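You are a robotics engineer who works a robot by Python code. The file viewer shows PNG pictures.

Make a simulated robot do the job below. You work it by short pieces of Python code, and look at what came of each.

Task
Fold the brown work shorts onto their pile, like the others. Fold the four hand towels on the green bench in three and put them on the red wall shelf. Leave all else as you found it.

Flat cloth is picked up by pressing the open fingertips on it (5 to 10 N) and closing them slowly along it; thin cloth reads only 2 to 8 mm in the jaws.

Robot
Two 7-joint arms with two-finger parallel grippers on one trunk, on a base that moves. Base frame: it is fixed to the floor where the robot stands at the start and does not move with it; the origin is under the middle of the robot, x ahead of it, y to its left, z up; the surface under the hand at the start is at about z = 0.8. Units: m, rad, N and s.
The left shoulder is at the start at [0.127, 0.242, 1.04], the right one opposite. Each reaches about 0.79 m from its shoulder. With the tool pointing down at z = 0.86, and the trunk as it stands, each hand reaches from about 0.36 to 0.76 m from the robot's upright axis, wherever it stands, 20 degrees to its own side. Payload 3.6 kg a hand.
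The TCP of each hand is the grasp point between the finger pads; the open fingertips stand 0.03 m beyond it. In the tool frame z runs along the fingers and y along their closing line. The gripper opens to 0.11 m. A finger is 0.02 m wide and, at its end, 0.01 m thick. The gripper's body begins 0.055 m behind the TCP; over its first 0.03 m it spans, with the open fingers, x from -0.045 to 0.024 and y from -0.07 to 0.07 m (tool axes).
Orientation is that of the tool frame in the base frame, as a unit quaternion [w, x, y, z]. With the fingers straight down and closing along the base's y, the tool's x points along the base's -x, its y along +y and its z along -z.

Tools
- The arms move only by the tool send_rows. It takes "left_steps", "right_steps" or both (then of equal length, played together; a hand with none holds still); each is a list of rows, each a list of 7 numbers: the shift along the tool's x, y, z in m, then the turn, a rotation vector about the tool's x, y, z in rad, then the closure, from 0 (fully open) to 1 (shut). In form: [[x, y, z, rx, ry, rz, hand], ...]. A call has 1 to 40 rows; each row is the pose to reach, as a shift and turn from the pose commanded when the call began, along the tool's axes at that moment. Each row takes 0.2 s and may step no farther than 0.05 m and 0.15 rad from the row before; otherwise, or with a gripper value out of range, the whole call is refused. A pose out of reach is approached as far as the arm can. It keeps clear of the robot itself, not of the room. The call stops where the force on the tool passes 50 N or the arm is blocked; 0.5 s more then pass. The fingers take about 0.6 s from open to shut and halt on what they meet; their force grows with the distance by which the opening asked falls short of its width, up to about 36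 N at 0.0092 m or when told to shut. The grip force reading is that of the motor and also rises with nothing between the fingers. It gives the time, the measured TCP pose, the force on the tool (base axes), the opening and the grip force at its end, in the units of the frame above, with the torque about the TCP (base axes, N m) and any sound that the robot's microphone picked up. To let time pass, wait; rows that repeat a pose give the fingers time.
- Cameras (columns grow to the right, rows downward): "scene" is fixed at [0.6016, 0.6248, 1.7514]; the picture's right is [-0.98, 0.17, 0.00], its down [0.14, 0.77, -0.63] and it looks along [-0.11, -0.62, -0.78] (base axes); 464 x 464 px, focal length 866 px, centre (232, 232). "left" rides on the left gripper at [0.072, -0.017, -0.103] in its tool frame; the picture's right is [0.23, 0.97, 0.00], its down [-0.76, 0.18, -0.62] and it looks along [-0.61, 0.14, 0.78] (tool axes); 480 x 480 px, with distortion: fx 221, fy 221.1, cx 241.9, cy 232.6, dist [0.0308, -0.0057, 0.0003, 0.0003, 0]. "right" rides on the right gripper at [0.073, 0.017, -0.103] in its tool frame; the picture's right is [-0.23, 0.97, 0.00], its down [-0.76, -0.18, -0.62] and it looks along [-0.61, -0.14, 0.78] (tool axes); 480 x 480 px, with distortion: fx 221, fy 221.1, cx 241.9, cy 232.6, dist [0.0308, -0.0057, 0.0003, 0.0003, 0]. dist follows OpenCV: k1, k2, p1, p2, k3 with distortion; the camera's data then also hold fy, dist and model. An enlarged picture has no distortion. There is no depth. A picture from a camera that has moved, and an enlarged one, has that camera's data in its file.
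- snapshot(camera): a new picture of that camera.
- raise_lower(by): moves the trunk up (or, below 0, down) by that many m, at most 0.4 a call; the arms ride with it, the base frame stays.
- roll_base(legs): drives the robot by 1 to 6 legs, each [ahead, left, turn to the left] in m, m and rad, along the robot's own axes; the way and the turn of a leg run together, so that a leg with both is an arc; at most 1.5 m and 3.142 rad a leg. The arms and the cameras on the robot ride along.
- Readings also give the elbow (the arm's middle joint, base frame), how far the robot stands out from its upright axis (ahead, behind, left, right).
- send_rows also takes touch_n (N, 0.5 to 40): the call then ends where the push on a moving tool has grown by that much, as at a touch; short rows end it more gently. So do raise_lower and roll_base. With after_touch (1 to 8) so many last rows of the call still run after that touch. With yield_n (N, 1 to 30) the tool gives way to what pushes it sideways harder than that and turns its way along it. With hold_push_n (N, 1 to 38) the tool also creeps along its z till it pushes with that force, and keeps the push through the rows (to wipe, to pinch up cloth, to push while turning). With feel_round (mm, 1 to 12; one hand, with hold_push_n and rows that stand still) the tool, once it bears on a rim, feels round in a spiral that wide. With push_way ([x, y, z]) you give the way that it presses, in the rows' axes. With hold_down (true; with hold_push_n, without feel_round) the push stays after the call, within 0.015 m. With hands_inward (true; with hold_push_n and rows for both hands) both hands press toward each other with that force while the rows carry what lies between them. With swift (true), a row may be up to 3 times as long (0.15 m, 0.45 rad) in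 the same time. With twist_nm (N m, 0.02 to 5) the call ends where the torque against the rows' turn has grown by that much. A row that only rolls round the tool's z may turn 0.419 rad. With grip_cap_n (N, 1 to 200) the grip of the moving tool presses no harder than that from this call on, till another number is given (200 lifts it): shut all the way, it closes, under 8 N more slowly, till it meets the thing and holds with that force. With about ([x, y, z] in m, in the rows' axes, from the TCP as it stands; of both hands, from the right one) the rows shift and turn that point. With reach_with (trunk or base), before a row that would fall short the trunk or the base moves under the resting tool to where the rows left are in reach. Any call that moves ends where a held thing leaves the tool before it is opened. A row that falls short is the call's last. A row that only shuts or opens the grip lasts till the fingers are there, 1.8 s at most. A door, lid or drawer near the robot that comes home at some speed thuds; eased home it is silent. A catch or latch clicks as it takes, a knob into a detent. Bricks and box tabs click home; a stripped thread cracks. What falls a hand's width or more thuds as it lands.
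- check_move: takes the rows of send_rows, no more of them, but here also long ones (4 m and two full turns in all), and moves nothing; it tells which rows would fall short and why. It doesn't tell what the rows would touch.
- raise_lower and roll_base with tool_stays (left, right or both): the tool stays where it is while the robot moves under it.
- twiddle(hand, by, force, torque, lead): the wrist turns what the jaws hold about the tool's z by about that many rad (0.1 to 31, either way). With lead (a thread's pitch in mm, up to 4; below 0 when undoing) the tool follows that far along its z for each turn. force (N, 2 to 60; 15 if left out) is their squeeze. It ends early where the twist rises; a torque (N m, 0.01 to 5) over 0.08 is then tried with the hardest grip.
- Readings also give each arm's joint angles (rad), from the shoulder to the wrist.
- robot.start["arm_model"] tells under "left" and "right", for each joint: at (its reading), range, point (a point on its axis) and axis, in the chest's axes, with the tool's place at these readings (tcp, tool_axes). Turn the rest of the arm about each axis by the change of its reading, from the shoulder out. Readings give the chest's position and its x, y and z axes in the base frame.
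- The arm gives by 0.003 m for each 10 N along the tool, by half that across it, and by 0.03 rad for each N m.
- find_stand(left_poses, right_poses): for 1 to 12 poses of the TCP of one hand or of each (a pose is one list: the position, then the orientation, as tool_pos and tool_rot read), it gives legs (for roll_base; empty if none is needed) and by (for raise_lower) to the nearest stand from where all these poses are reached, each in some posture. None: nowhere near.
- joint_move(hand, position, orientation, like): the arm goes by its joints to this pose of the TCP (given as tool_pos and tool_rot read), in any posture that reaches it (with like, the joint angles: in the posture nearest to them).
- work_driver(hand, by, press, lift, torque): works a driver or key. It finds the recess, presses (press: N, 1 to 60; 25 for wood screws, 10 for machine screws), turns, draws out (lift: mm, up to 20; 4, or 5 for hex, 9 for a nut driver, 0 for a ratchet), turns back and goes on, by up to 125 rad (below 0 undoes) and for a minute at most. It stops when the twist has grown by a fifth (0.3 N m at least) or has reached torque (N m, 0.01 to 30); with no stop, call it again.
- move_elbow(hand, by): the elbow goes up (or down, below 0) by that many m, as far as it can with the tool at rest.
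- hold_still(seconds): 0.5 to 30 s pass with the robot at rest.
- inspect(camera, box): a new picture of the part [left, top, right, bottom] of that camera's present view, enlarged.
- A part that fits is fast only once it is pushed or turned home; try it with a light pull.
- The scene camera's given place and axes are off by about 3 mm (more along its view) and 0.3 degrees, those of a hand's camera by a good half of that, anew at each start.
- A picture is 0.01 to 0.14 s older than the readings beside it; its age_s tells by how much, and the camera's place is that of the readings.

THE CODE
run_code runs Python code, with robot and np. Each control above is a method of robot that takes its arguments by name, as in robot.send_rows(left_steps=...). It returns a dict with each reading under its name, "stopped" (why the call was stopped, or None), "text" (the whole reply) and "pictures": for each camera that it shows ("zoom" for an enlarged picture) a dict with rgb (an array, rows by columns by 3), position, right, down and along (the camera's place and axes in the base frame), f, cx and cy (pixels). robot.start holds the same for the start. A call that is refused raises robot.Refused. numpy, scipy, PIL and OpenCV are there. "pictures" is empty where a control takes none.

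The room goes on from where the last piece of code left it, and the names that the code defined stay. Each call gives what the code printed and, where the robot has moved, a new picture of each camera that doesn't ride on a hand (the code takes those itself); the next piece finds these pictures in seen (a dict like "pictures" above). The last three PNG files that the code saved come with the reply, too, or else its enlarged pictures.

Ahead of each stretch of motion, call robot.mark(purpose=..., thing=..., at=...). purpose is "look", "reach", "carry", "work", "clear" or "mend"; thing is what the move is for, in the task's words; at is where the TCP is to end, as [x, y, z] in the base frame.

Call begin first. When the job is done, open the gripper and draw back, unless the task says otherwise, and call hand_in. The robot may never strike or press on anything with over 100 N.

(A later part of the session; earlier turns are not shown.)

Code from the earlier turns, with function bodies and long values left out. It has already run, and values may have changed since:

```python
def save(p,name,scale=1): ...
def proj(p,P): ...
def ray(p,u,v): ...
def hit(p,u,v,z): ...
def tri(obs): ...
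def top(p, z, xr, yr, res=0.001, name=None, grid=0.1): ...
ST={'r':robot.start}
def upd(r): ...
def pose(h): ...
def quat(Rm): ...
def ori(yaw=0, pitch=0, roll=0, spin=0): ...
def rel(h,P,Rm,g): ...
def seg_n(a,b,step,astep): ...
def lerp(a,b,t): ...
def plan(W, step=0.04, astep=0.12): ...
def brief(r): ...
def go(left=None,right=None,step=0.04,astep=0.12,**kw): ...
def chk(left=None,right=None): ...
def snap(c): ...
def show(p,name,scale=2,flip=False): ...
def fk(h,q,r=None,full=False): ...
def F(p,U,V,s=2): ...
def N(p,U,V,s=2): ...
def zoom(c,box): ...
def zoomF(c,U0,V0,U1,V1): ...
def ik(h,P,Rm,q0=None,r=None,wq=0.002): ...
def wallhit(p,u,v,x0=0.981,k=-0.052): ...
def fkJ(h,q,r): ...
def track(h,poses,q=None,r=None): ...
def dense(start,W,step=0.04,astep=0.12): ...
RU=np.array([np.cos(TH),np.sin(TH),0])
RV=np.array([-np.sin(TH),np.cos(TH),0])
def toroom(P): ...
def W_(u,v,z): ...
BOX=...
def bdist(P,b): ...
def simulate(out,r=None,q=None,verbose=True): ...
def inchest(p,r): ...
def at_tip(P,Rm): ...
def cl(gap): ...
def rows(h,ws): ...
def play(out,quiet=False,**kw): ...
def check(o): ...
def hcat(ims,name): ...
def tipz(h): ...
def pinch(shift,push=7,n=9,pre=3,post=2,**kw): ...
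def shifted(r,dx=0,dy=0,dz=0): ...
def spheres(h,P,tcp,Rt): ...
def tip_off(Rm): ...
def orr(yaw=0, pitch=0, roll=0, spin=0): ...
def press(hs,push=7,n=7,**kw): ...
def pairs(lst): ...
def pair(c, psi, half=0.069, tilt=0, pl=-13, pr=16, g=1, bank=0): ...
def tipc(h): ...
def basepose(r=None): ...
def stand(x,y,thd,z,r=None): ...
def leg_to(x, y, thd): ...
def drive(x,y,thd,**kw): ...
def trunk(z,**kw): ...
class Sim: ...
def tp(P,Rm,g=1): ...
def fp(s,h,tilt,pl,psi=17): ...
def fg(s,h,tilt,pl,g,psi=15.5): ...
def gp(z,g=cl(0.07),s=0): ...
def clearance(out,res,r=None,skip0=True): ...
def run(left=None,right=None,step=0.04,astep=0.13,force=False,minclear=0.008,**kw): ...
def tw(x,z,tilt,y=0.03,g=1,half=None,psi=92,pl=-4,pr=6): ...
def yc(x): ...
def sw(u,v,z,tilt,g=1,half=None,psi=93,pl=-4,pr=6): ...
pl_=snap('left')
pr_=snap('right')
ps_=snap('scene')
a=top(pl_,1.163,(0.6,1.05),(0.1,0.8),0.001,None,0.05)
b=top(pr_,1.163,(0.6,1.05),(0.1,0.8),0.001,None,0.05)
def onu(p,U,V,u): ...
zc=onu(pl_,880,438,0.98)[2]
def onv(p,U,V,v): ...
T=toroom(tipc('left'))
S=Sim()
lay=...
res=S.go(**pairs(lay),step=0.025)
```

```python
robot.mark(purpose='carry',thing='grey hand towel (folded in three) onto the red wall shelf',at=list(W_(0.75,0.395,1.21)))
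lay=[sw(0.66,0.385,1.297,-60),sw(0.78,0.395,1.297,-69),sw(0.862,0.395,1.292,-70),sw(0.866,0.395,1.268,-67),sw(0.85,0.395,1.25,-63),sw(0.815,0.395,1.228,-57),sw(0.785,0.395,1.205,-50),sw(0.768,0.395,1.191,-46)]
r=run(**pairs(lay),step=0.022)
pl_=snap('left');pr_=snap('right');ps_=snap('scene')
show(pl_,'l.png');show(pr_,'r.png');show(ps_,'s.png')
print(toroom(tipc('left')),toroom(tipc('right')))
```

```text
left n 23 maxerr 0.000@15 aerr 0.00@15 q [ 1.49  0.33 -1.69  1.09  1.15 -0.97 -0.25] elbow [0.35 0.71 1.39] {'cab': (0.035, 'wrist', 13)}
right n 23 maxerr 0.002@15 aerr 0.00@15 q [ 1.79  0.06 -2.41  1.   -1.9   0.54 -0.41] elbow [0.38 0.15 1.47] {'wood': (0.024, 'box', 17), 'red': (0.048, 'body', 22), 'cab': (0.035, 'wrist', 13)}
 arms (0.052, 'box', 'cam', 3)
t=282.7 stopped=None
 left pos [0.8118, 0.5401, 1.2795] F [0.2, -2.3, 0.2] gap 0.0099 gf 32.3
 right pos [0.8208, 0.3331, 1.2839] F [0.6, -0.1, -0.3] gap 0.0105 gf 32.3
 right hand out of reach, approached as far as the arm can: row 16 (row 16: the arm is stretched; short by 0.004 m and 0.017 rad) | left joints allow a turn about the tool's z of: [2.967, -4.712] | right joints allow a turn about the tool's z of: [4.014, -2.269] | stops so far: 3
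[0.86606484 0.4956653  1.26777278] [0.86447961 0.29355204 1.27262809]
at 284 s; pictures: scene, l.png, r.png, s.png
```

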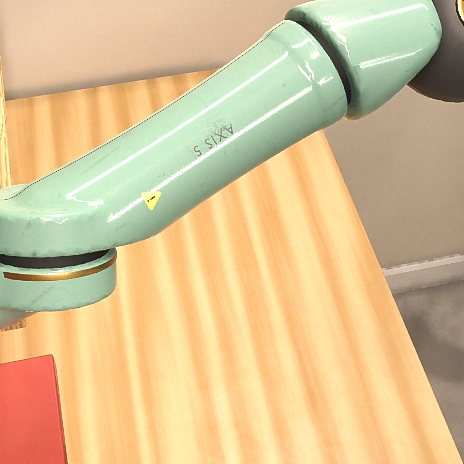

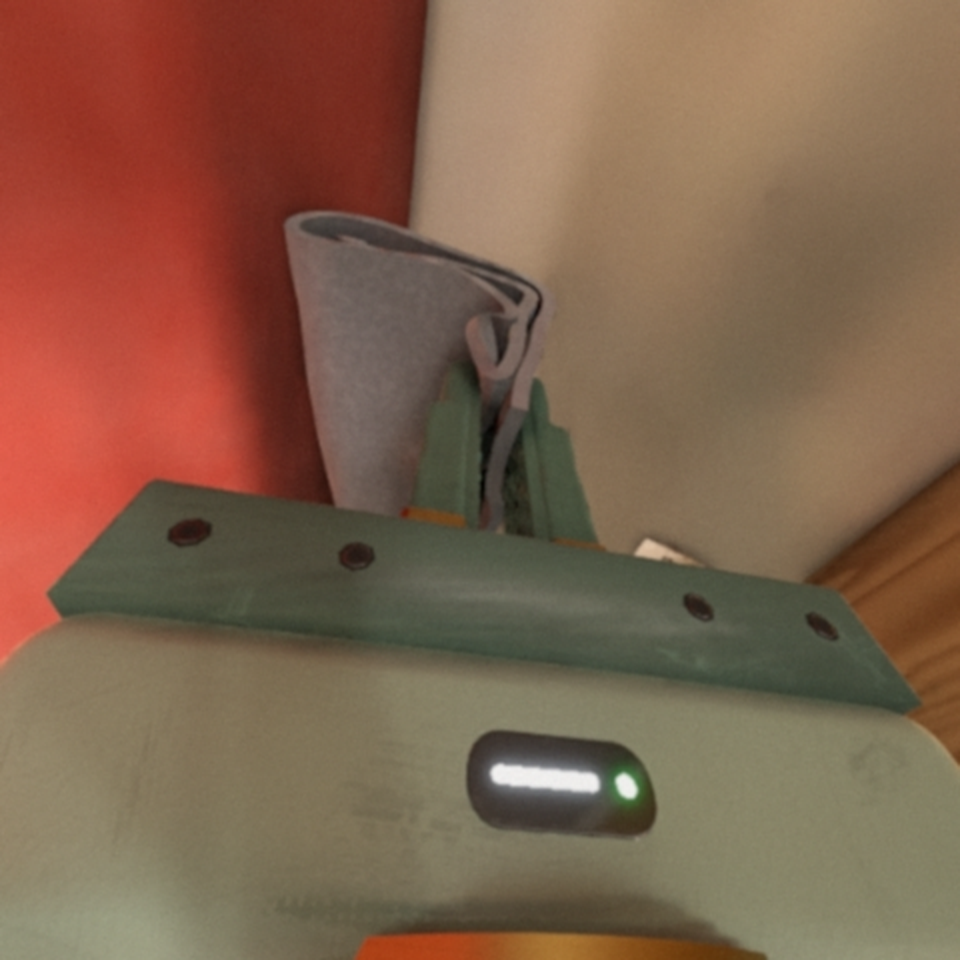

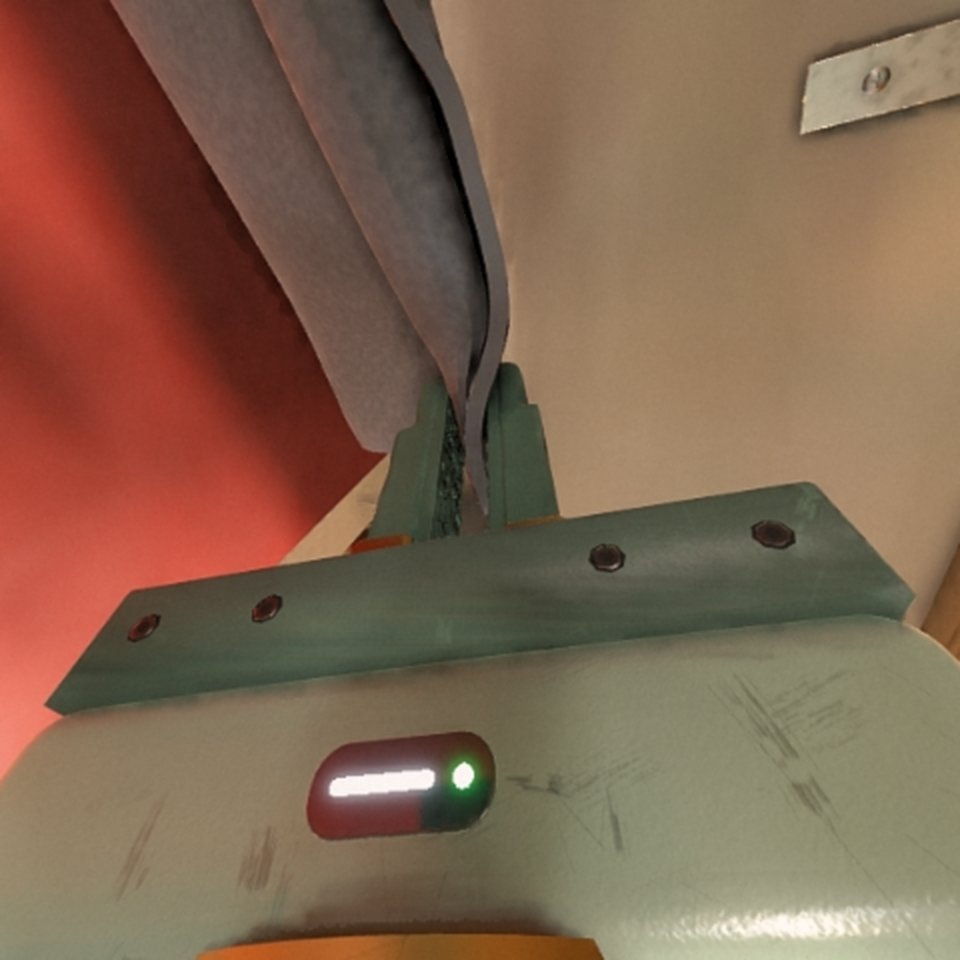

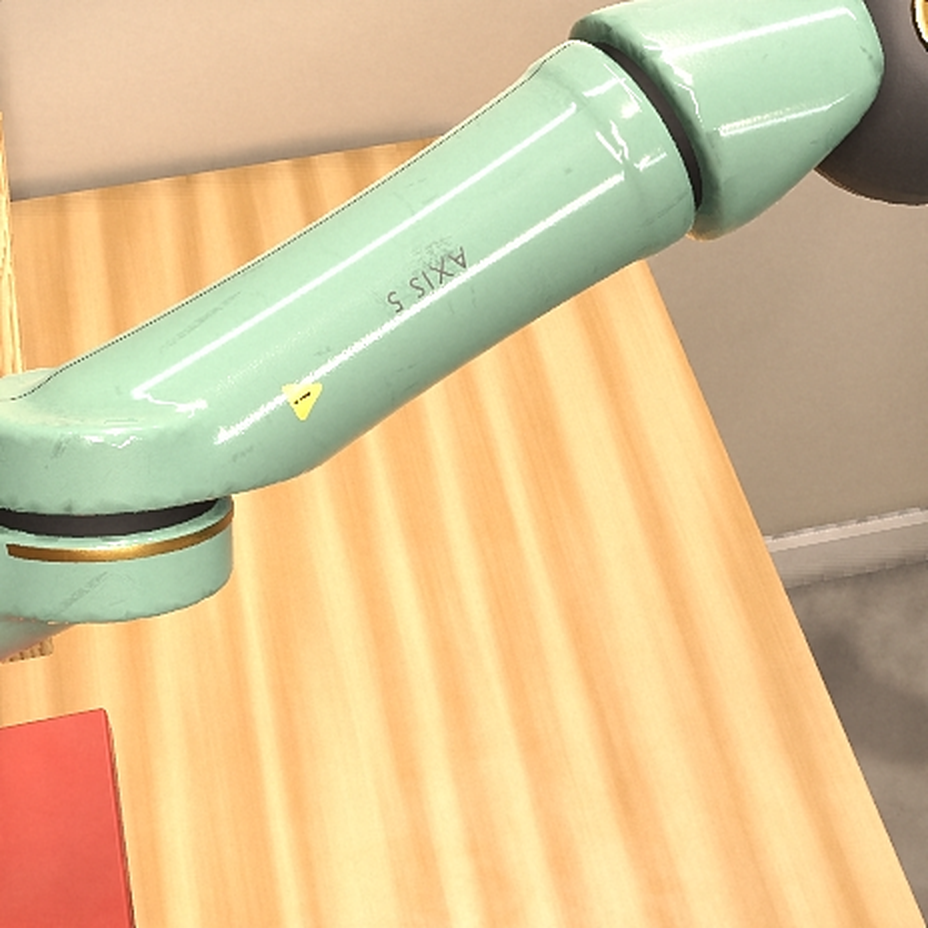

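```python
T=toroom(tipc('left'))
for dv in (0.015,0.025,0.035):
    print(dv,np.round(onv(pl_,290,222,T[1]+dv),3))
print('on shelf L',toroom(hit(*N(pl_,290,222),1.167)),toroom(hit(*N(pl_,335,505),1.167)))
print('on shelf R',toroom(hit(*N(pr_,362,447),1.167)),toroom(hit(*N(pr_,112,0),1.167)))
for z in (1.17,1.18,1.19):
    print(z,'L',np.round(toroom(hit(*N(pl_,290,222),z)),3),np.round(toroom(hit(*N(pl_,335,505),z)),3),'R',np.round(toroom(hit(*N(pr_,112,0),z)),3),np.round(toroom(hit(*N(pr_,362,447),z)),3))
```

```text
0.015 [0.9   0.511 1.16 ]
0.025 [0.876 0.521 1.181]
0.035 [0.852 0.531 1.203]
on shelf L [0.89193592 0.51407416 1.167     ] [0.91929028 0.32374631 1.167     ]
on shelf R [0.90109739 0.24603359 1.167     ] [0.88207704 0.42340517 1.167     ]
1.17 L [0.889 0.515 1.17 ] [0.915 0.329 1.17 ] R [0.88  0.422 1.17 ] [0.898 0.248 1.17 ]
1.18 L [0.877 0.52  1.18 ] [0.902 0.348 1.18 ] R [0.872 0.418 1.18 ] [0.889 0.254 1.18 ]
1.19 L [0.866 0.525 1.19 ] [0.889 0.367 1.19 ] R [0.864 0.414 1.19 ] [0.88 0.26 1.19]
at 284 s; pictures: none, as the robot has not moved
```

```python
lay=[sw(0.858,0.395,1.25,-67),sw(0.838,0.395,1.233,-62),sw(0.805,0.395,1.212,-54),sw(0.775,0.395,1.192,-46)]
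r=run(**pairs(lay),step=0.016)
pl_=snap('left');pr_=snap('right');ps_=snap('scene')
show(pl_,'l.png');show(pr_,'r.png');show(ps_,'s.png')
print(toroom(tipc('left')),toroom(tipc('right')))
```

```text
left n 10 maxerr 0.000@0 aerr 0.00@0 q [ 1.48  0.31 -1.67  1.04  1.17 -0.96 -0.3 ] elbow [0.35 0.7  1.39] {'red': (0.048, 'body', 8)}
right n 10 maxerr 0.000@1 aerr 0.00@1 q [ 1.72  0.09 -2.26  0.94 -1.97  0.62 -0.54] elbow [0.39 0.14 1.45] {'wood': (0.024, 'box', 1), 'red': (0.046, 'body', 8)}
 arms (0.052, 'box', 'cam', 0)
t=287.6 stopped=None
 left pos [0.7266, 0.5365, 1.2126] F [0.7, -0.9, 0.3] gap 0.0095 gf 30.6
 right pos [0.7381, 0.3304, 1.2142] F [0.6, -0.1, -0.1] gap 0.0105 gf 32.8
 left joints allow a turn about the tool's z of: [2.793, -4.363] | right joints allow a turn about the tool's z of: [4.014, -2.443] | stops so far: 3
[0.77484785 0.49607676 1.19191028] [0.77552157 0.29517205 1.19341525]
at 288 s; pictures: scene, l.png, r.png, s.png
```

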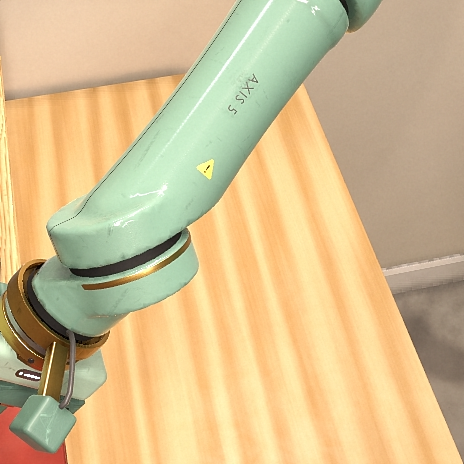

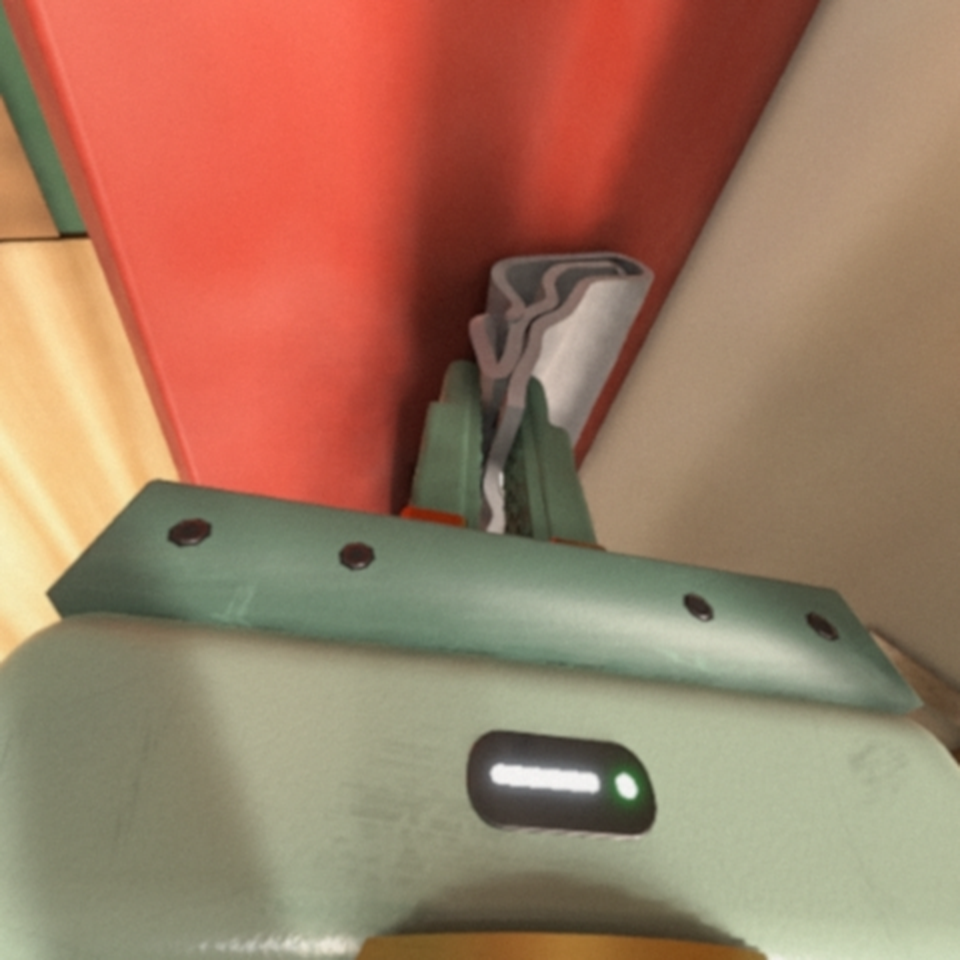

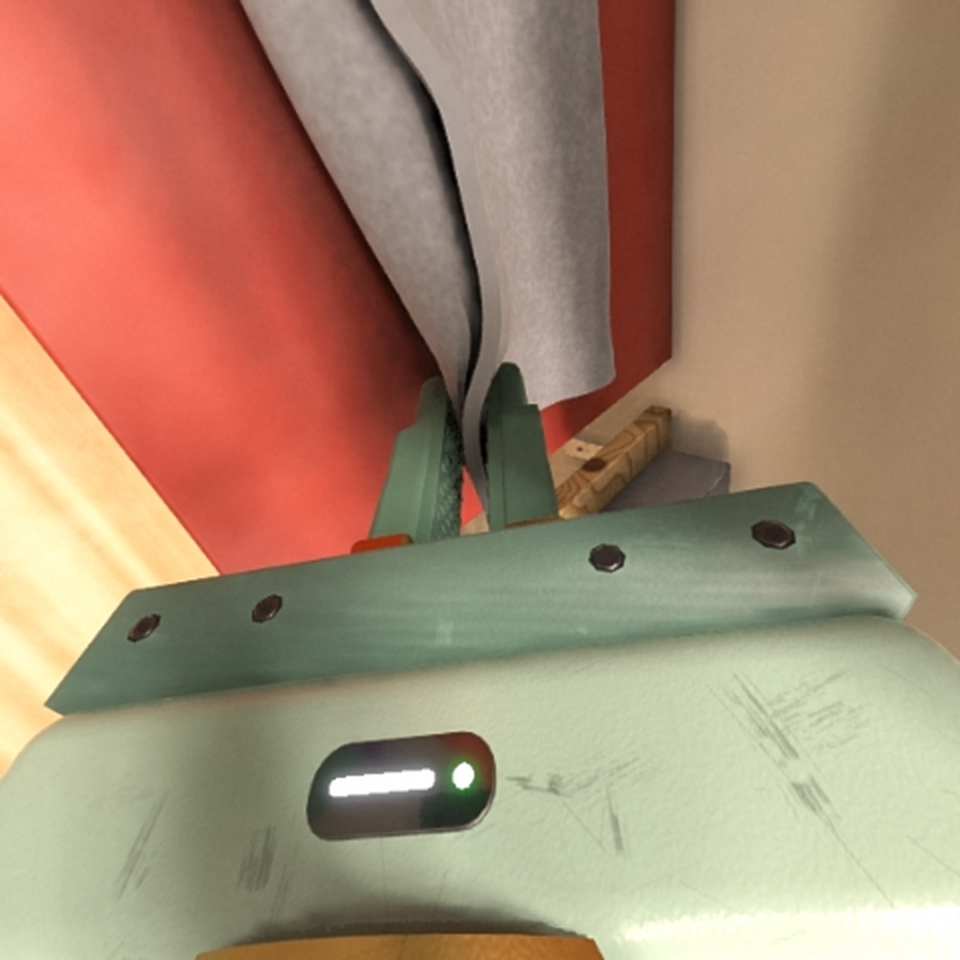

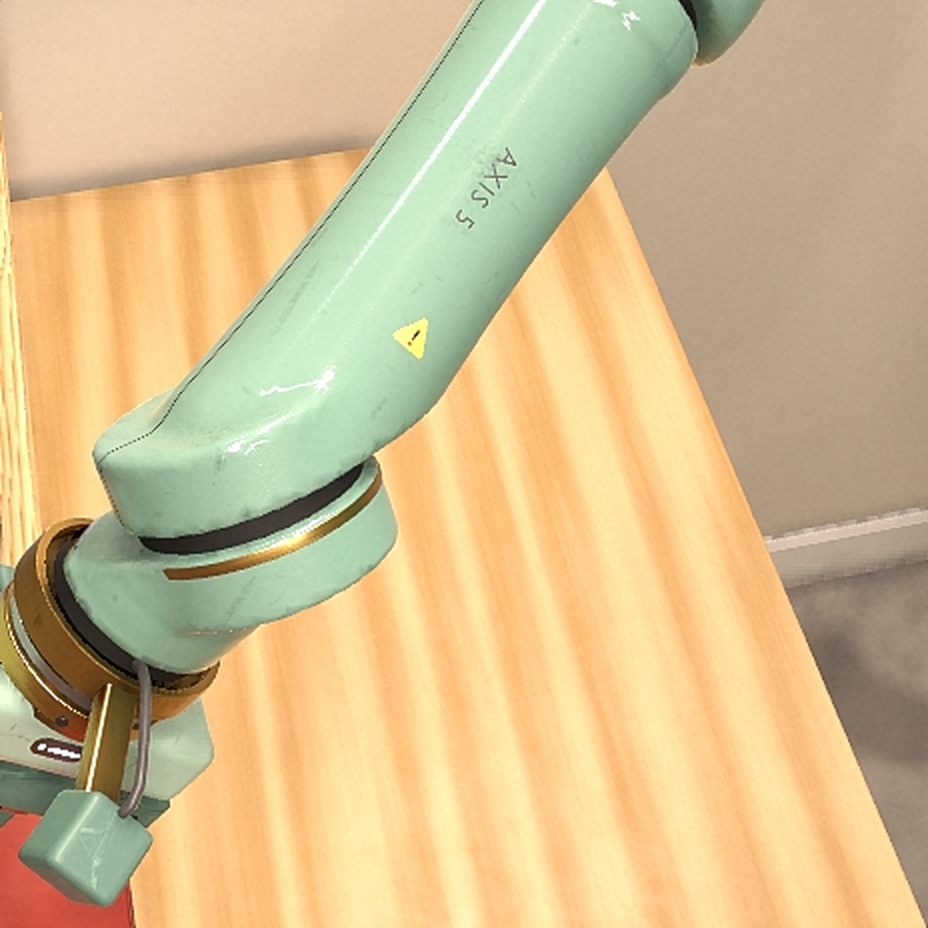

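```python
print('far edge',toroom(hit(*N(pl_,650,275),1.172)),toroom(hit(*N(pr_,614,375),1.172)),toroom(hit(*N(pr_,598,0),1.172)))
r=run(**pairs([sw(0.763,0.395,1.191,-44)]),step=0.012,quiet=True)
robot.mark(purpose='clear',thing='grey hand towel on the red wall shelf',at=list(W_(0.64,0.395,1.27)))
rel_=[sw(0.762,0.395,1.192,-44,g=0.8),sw(0.752,0.395,1.194,-44,g=0.68),sw(0.725,0.395,1.197,-44,g=0.62),sw(0.69,0.395,1.21,-44,g=0.6)]
r=run(**pairs(rel_),step=0.012,quiet=True)
r=run(**pairs([sw(0.64,0.395,1.27,-44,g=0.55)]),step=0.03)
pl_=snap('left');pr_=snap('right');ps_=snap('scene')
show(pl_,'l.png');show(pr_,'r.png')
a=top(pl_,1.175,(0.6,1.0),(0.15,0.65),0.0008,None,0.05); b=top(pr_,1.175,(0.6,1.0),(0.15,0.65),0.0008,None,0.05)
hcat([a,b],'m.png')
```

```text
far edge [0.91641203 0.51331791 1.172     ] [0.88370148 0.25161476 1.172     ] [0.89099459 0.39829775 1.172     ]
left n 1 maxerr 0.000@0 aerr 0.00@0 q [ 1.5   0.33 -1.7   1.09  1.21 -0.99 -0.27] elbow [0.35 0.71 1.4 ] {}
right n 1 maxerr 0.000@0 aerr 0.00@0 q [ 1.7   0.15 -2.15  1.   -2.06  0.72 -0.59] elbow [0.39 0.13 1.45] {'wood': (0.033, 'box', 0)}
 arms (0.052, 'box', 'cam', 0)
left n 9 maxerr 0.000@1 aerr 0.00@1 q [ 1.55  0.51 -1.72  1.55  1.15 -1.21  0.05] elbow [0.33 0.76 1.42] {}
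right n 9 maxerr 0.000@2 aerr 0.00@2 q [ 1.86  0.28 -2.2   1.49 -2.35  0.85 -0.22] elbow [0.38 0.09 1.5 ] {'wood': (0.033, 'box', 0)}
 arms (0.052, 'box', 'cam', 0)
left n 3 maxerr 0.000@0 aerr 0.00@0 q [ 1.68  0.6  -1.7   1.81  1.29 -1.4   0.19] elbow [0.32 0.79 1.45] {}
right n 3 maxerr 0.000@0 aerr 0.00@0 q [ 2.05  0.36 -2.18  1.75 -2.34  0.99 -0.2 ] elbow [0.35 0.06 1.55] {}
 arms (0.051, 'box', 'cam', 0)
t=292.3 stopped=None
 left pos [0.5926, 0.5294, 1.2916] F [0.1, -1.2, 0.5] gap 0.0507 gf 0.0
 right pos [0.6038, 0.3222, 1.291] F [0.6, -0.4, -0.1] gap 0.0507 gf 0.1
 left joints allow a turn about the tool's z of: [3.491, -2.967] | right joints allow a turn about the tool's z of: [3.84, -3.142] | stops so far: 3
at 292 s; pictures: scene, l.png, r.png, m.png
```

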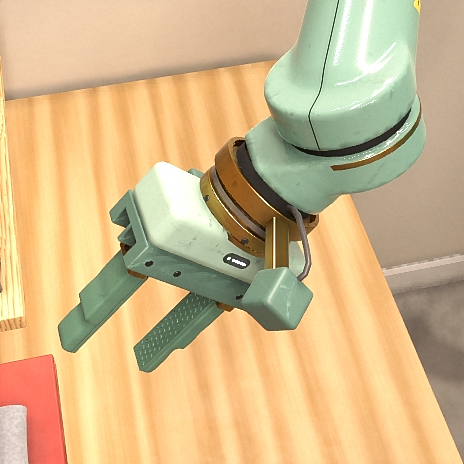

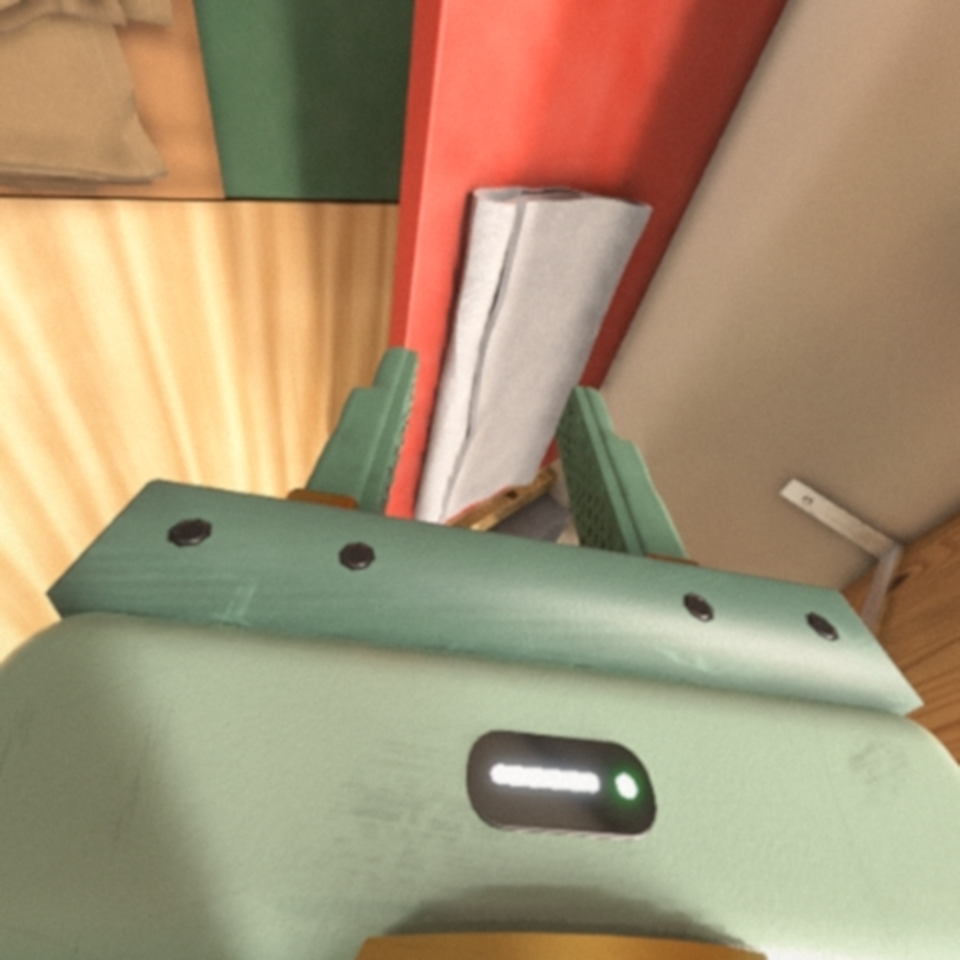

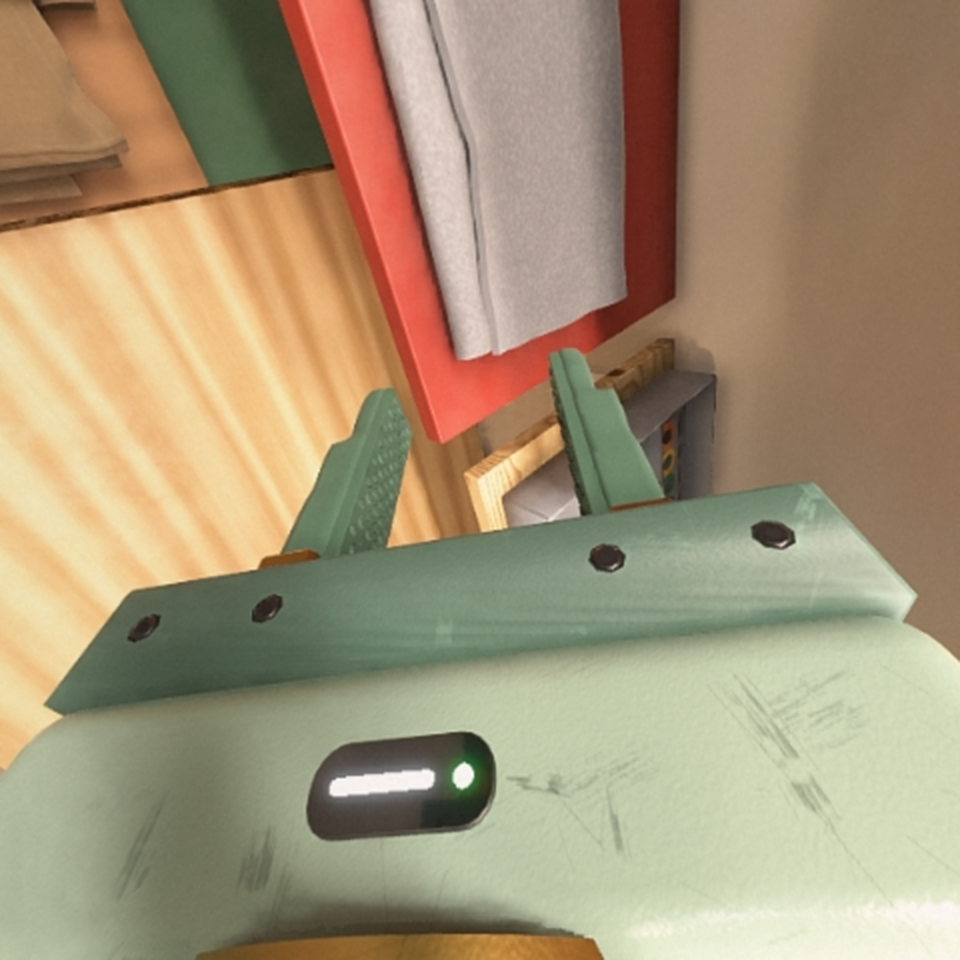

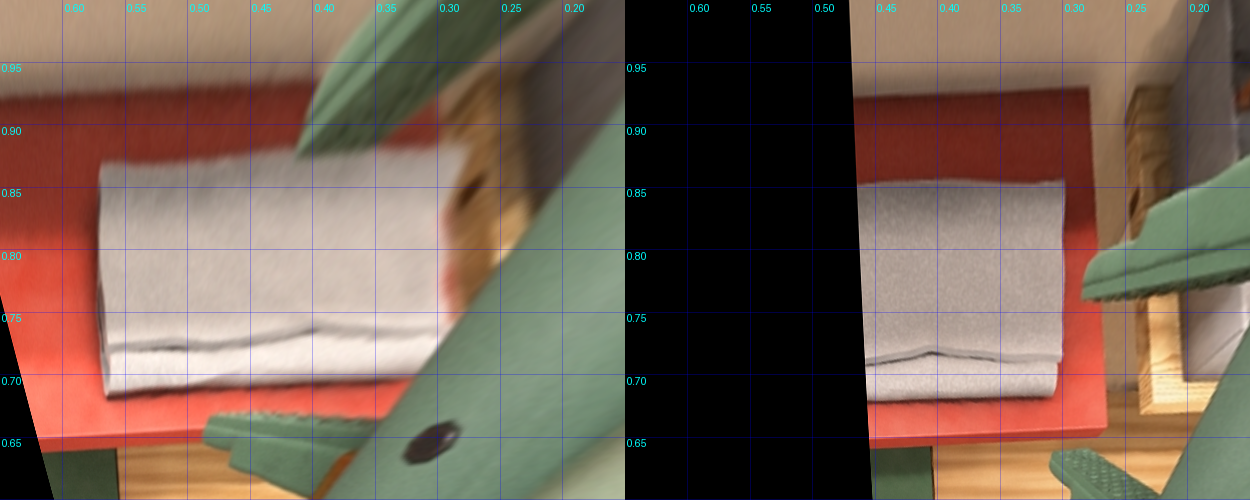

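```python
robot.mark(purpose='reach',thing='teal hand towel on the green bench',at=[0.5,0.95,0.85])
drive(-0.03,0.86,3)
pA_l=snap('left');pA_r=snap('right')
show(pA_l,'l.png');show(pA_r,'r.png')
a=top(pA_l,0.81,(0.3,1.0),(0.6,1.35),0.001,None,0.05); b=top(pA_r,0.81,(0.3,1.0),(0.6,1.35),0.001,None,0.05)
hcat([a,b],'m.png')
```

```text
base [-0.03   0.876] 2.6 z 1.429 stopped None []
at 296 s; pictures: scene, l.png, r.png, m.png
```

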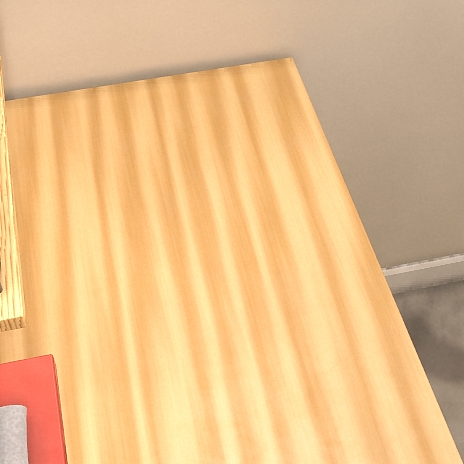

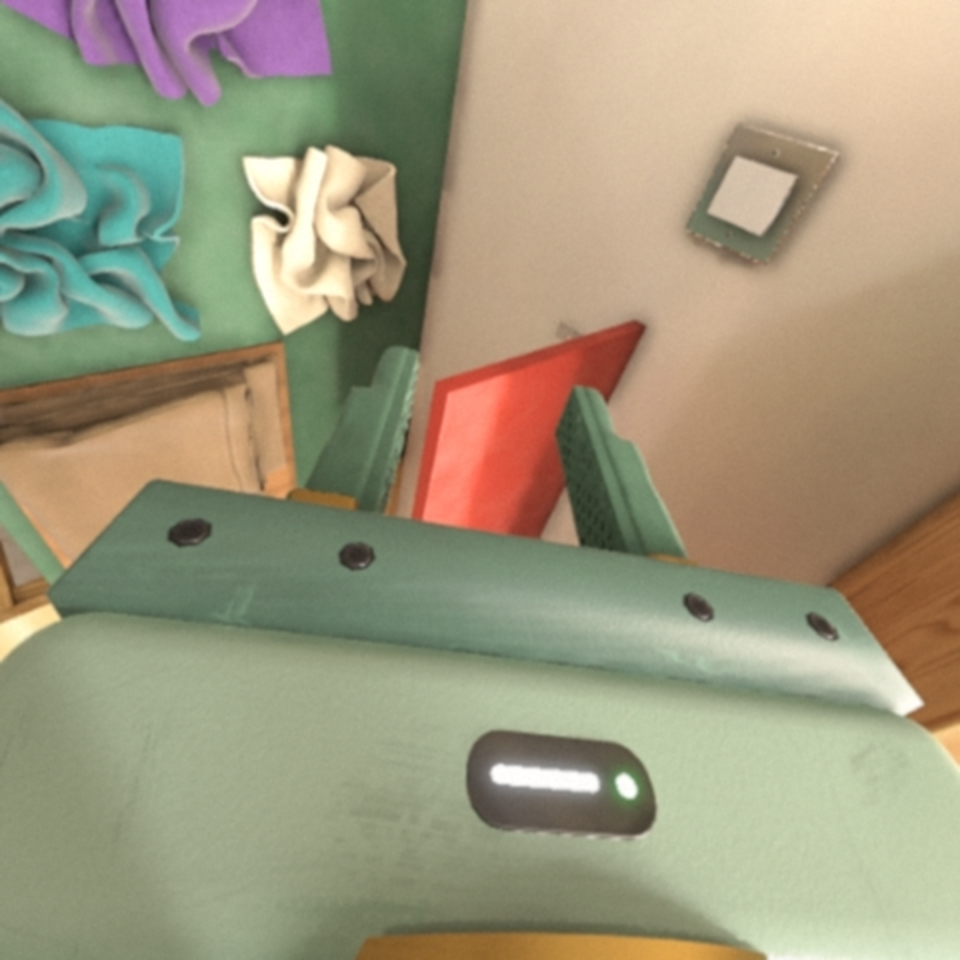

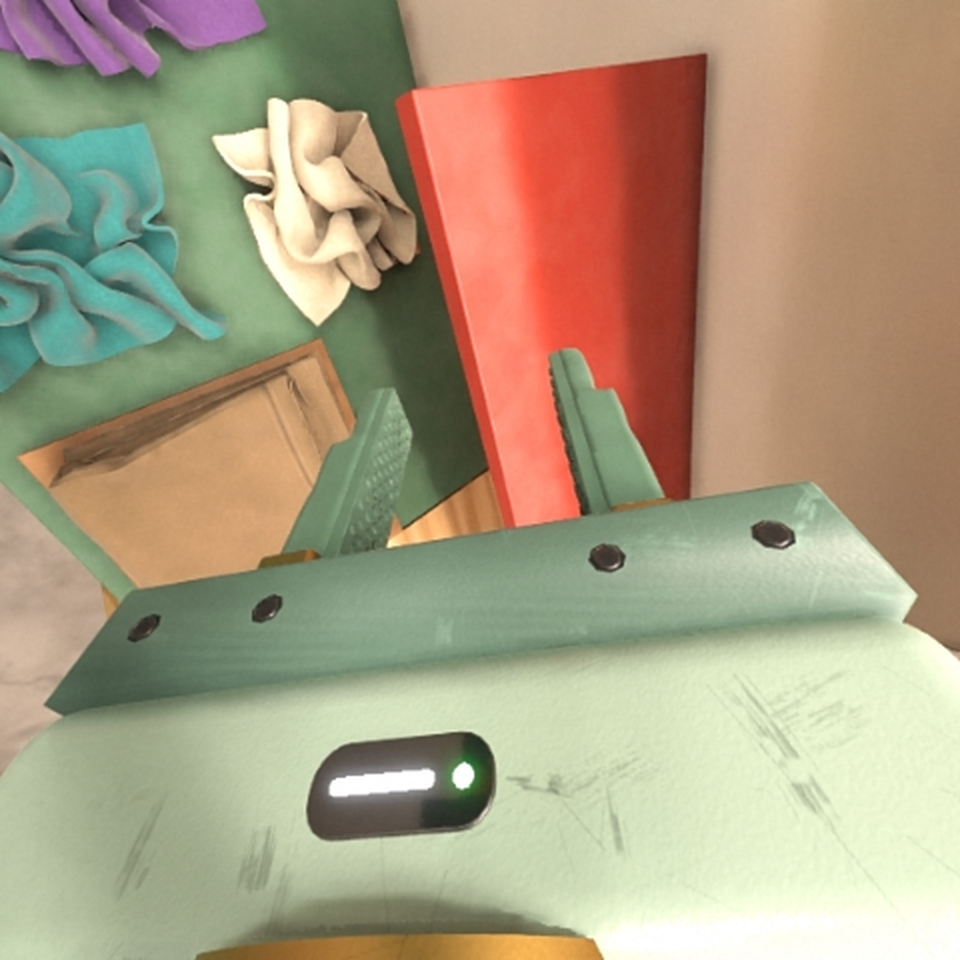

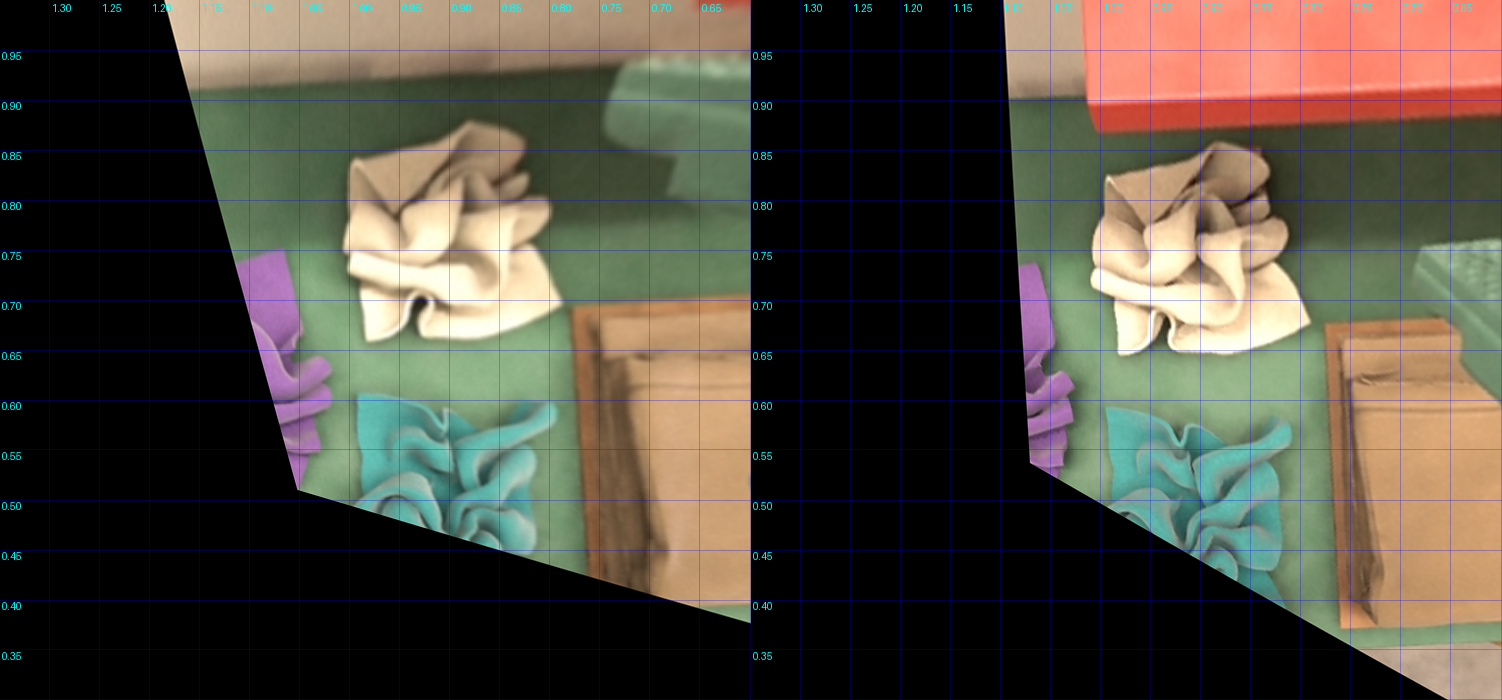

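```python
print('shelf left end',toroom(hit(*N(pA_r,412,92),1.163)),toroom(hit(*N(pA_r,705,55),1.163)),toroom(hit(*N(pA_l,447,383),1.163)))
print('switch',onu(pA_l,752,195,0.98))
BOX['red']=([0.69,0.22,1.143],[0.98,0.91,1.19])
zl=zoom('left',[0,30,210,200]); zr=zoom('right',[0,30,220,210])
show(zl,'zl.png',2);show(zr,'zr.png',2)
print(zl['rgb'].shape,zr['rgb'].shape)
```

```text
shelf left end [0.67845652 0.89652725 1.163     ] [0.9640261  0.89566561 1.163     ] [0.68955492 0.91019788 1.163     ]
switch [0.98       1.04395321 1.19519853]
(480, 480, 3) (480, 480, 3)
at 296 s; pictures: zl.png, zr.png
```

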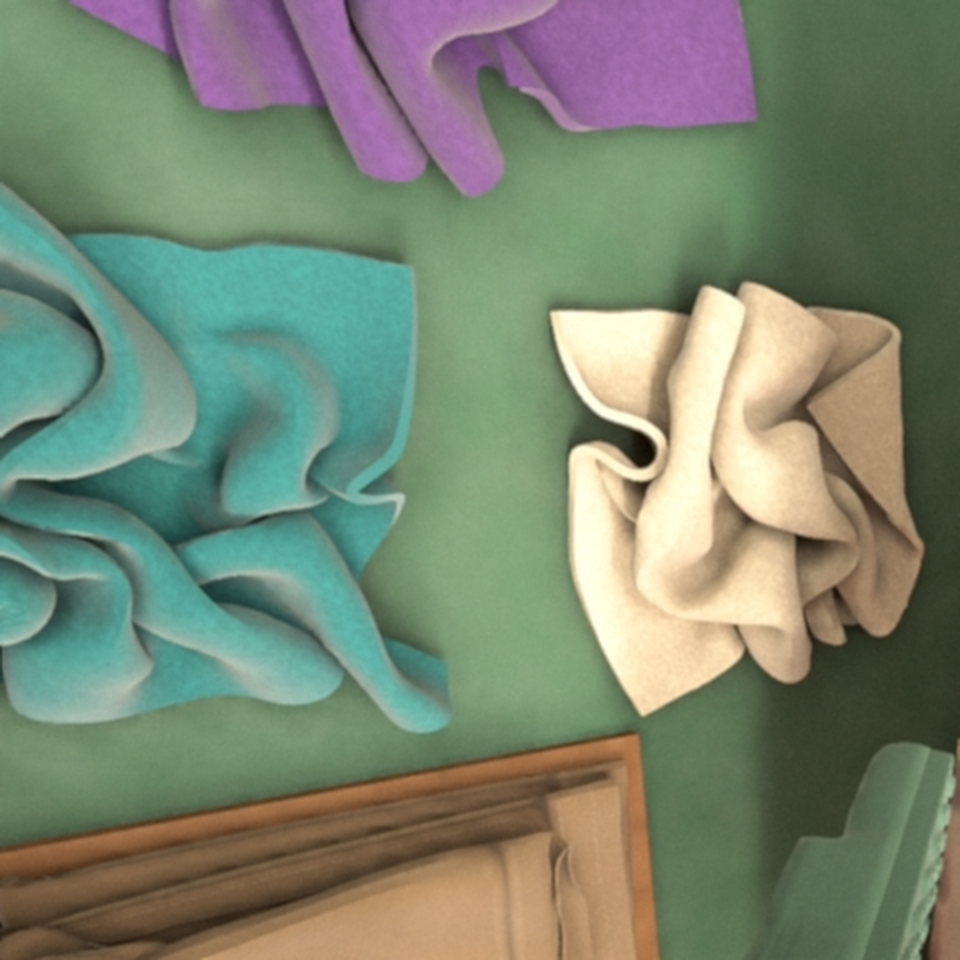

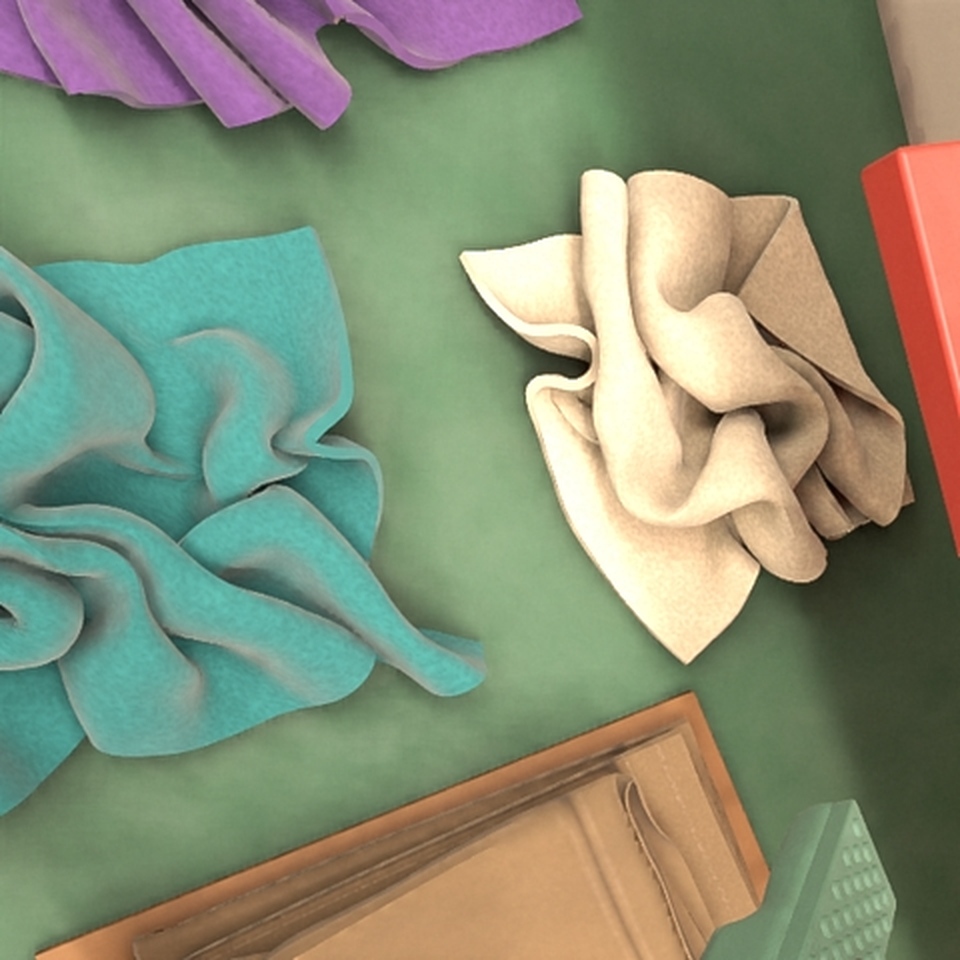

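```python
def T2(a,b,pa=None,pb=None):
    X,e=tri([N(pa or zl,*a),N(pb or zr,*b)]); return np.round(X,3).tolist(),e.tolist()
print('cream A',T2((552,312),(461,253)),'B',T2((643,715),(686,663)))
print('teal far-left',T2((413,266),(313,228)),'far-right',T2((446,662),(483,643)))
print('purple',T2((757,121),(582,17)))
S=Sim()
hov=[pair([0.47,0.93,1.27],93,0.10,-12,pl=-4,pr=6,g=0.55)]
S.go(**pairs(hov)); S.stand(z=1.16)
```

```text
cream A ([0.651, 0.983, 0.815], [0.0062, 0.0062]) B ([0.684, 0.794, 0.82], [0.0083, 0.0083])
teal far-left ([0.597, 0.994, 0.823], [0.0067, 0.0067]) far-right ([0.592, 0.83, 0.814], [0.0073, 0.0073])
purple ([0.743, 1.066, 0.814], [0.0063, 0.0063])
left n 5 maxerr 0.000@0 aerr 0.00@2 q [ 1.81  0.58 -1.7   1.67  2.1  -1.66  0.03] elbow [0.25 1.28 1.49] {}
right n 5 maxerr 0.000@2 aerr 0.00@2 q [ 2.09  0.34 -2.09  1.59 -1.57  1.25 -0.82] elbow [0.28 0.57 1.56] {}
 arms (0.05, 'box', 'cam', 4)
stand [-0.03  0.88  2.61  1.16] err 0.000 {'left': [0.46, 1.03, 1.03], 'right': [0.47, 0.83, 1.03]}
left n 1 maxerr 0.000@0 aerr 0.00@0 q [ 1.99  0.67 -1.68  1.94  2.1  -1.7   0.22] elbow [0.29 1.3  1.22] {}
right n 1 maxerr 0.000@0 aerr 0.00@0 q [ 2.3   0.41 -2.06  1.86 -1.66  1.25 -0.62] elbow [0.33 0.55 1.3 ] {}
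 arms (0.05, 'box', 'cam', 0)
at 296 s; pictures: none, as the robot has not moved
```

```python
run(**pairs(hov),quiet=True); trunk(1.16)
pB_l=snap('left');pB_r=snap('right')
show(pB_l,'l.png');show(pB_r,'r.png')
a=top(pB_l,0.81,(0.3,0.8),(0.7,1.2),0.0007,None,0.05); b=top(pB_r,0.81,(0.3,0.8),(0.7,1.2),0.0007,None,0.05)
hcat([a,b],'m.png')
```

```text
left n 5 maxerr 0.000@0 aerr 0.00@2 q [ 1.81  0.58 -1.7   1.67  2.1  -1.66  0.03] elbow [0.25 1.28 1.49] {}
right n 5 maxerr 0.000@2 aerr 0.00@2 q [ 2.09  0.34 -2.09  1.59 -1.57  1.25 -0.82] elbow [0.28 0.57 1.56] {}
 arms (0.05, 'box', 'cam', 4)
chest [0.0303, 0.8783, 1.1607] stopped None []
at 302 s; pictures: scene, l.png, r.png, m.png
```

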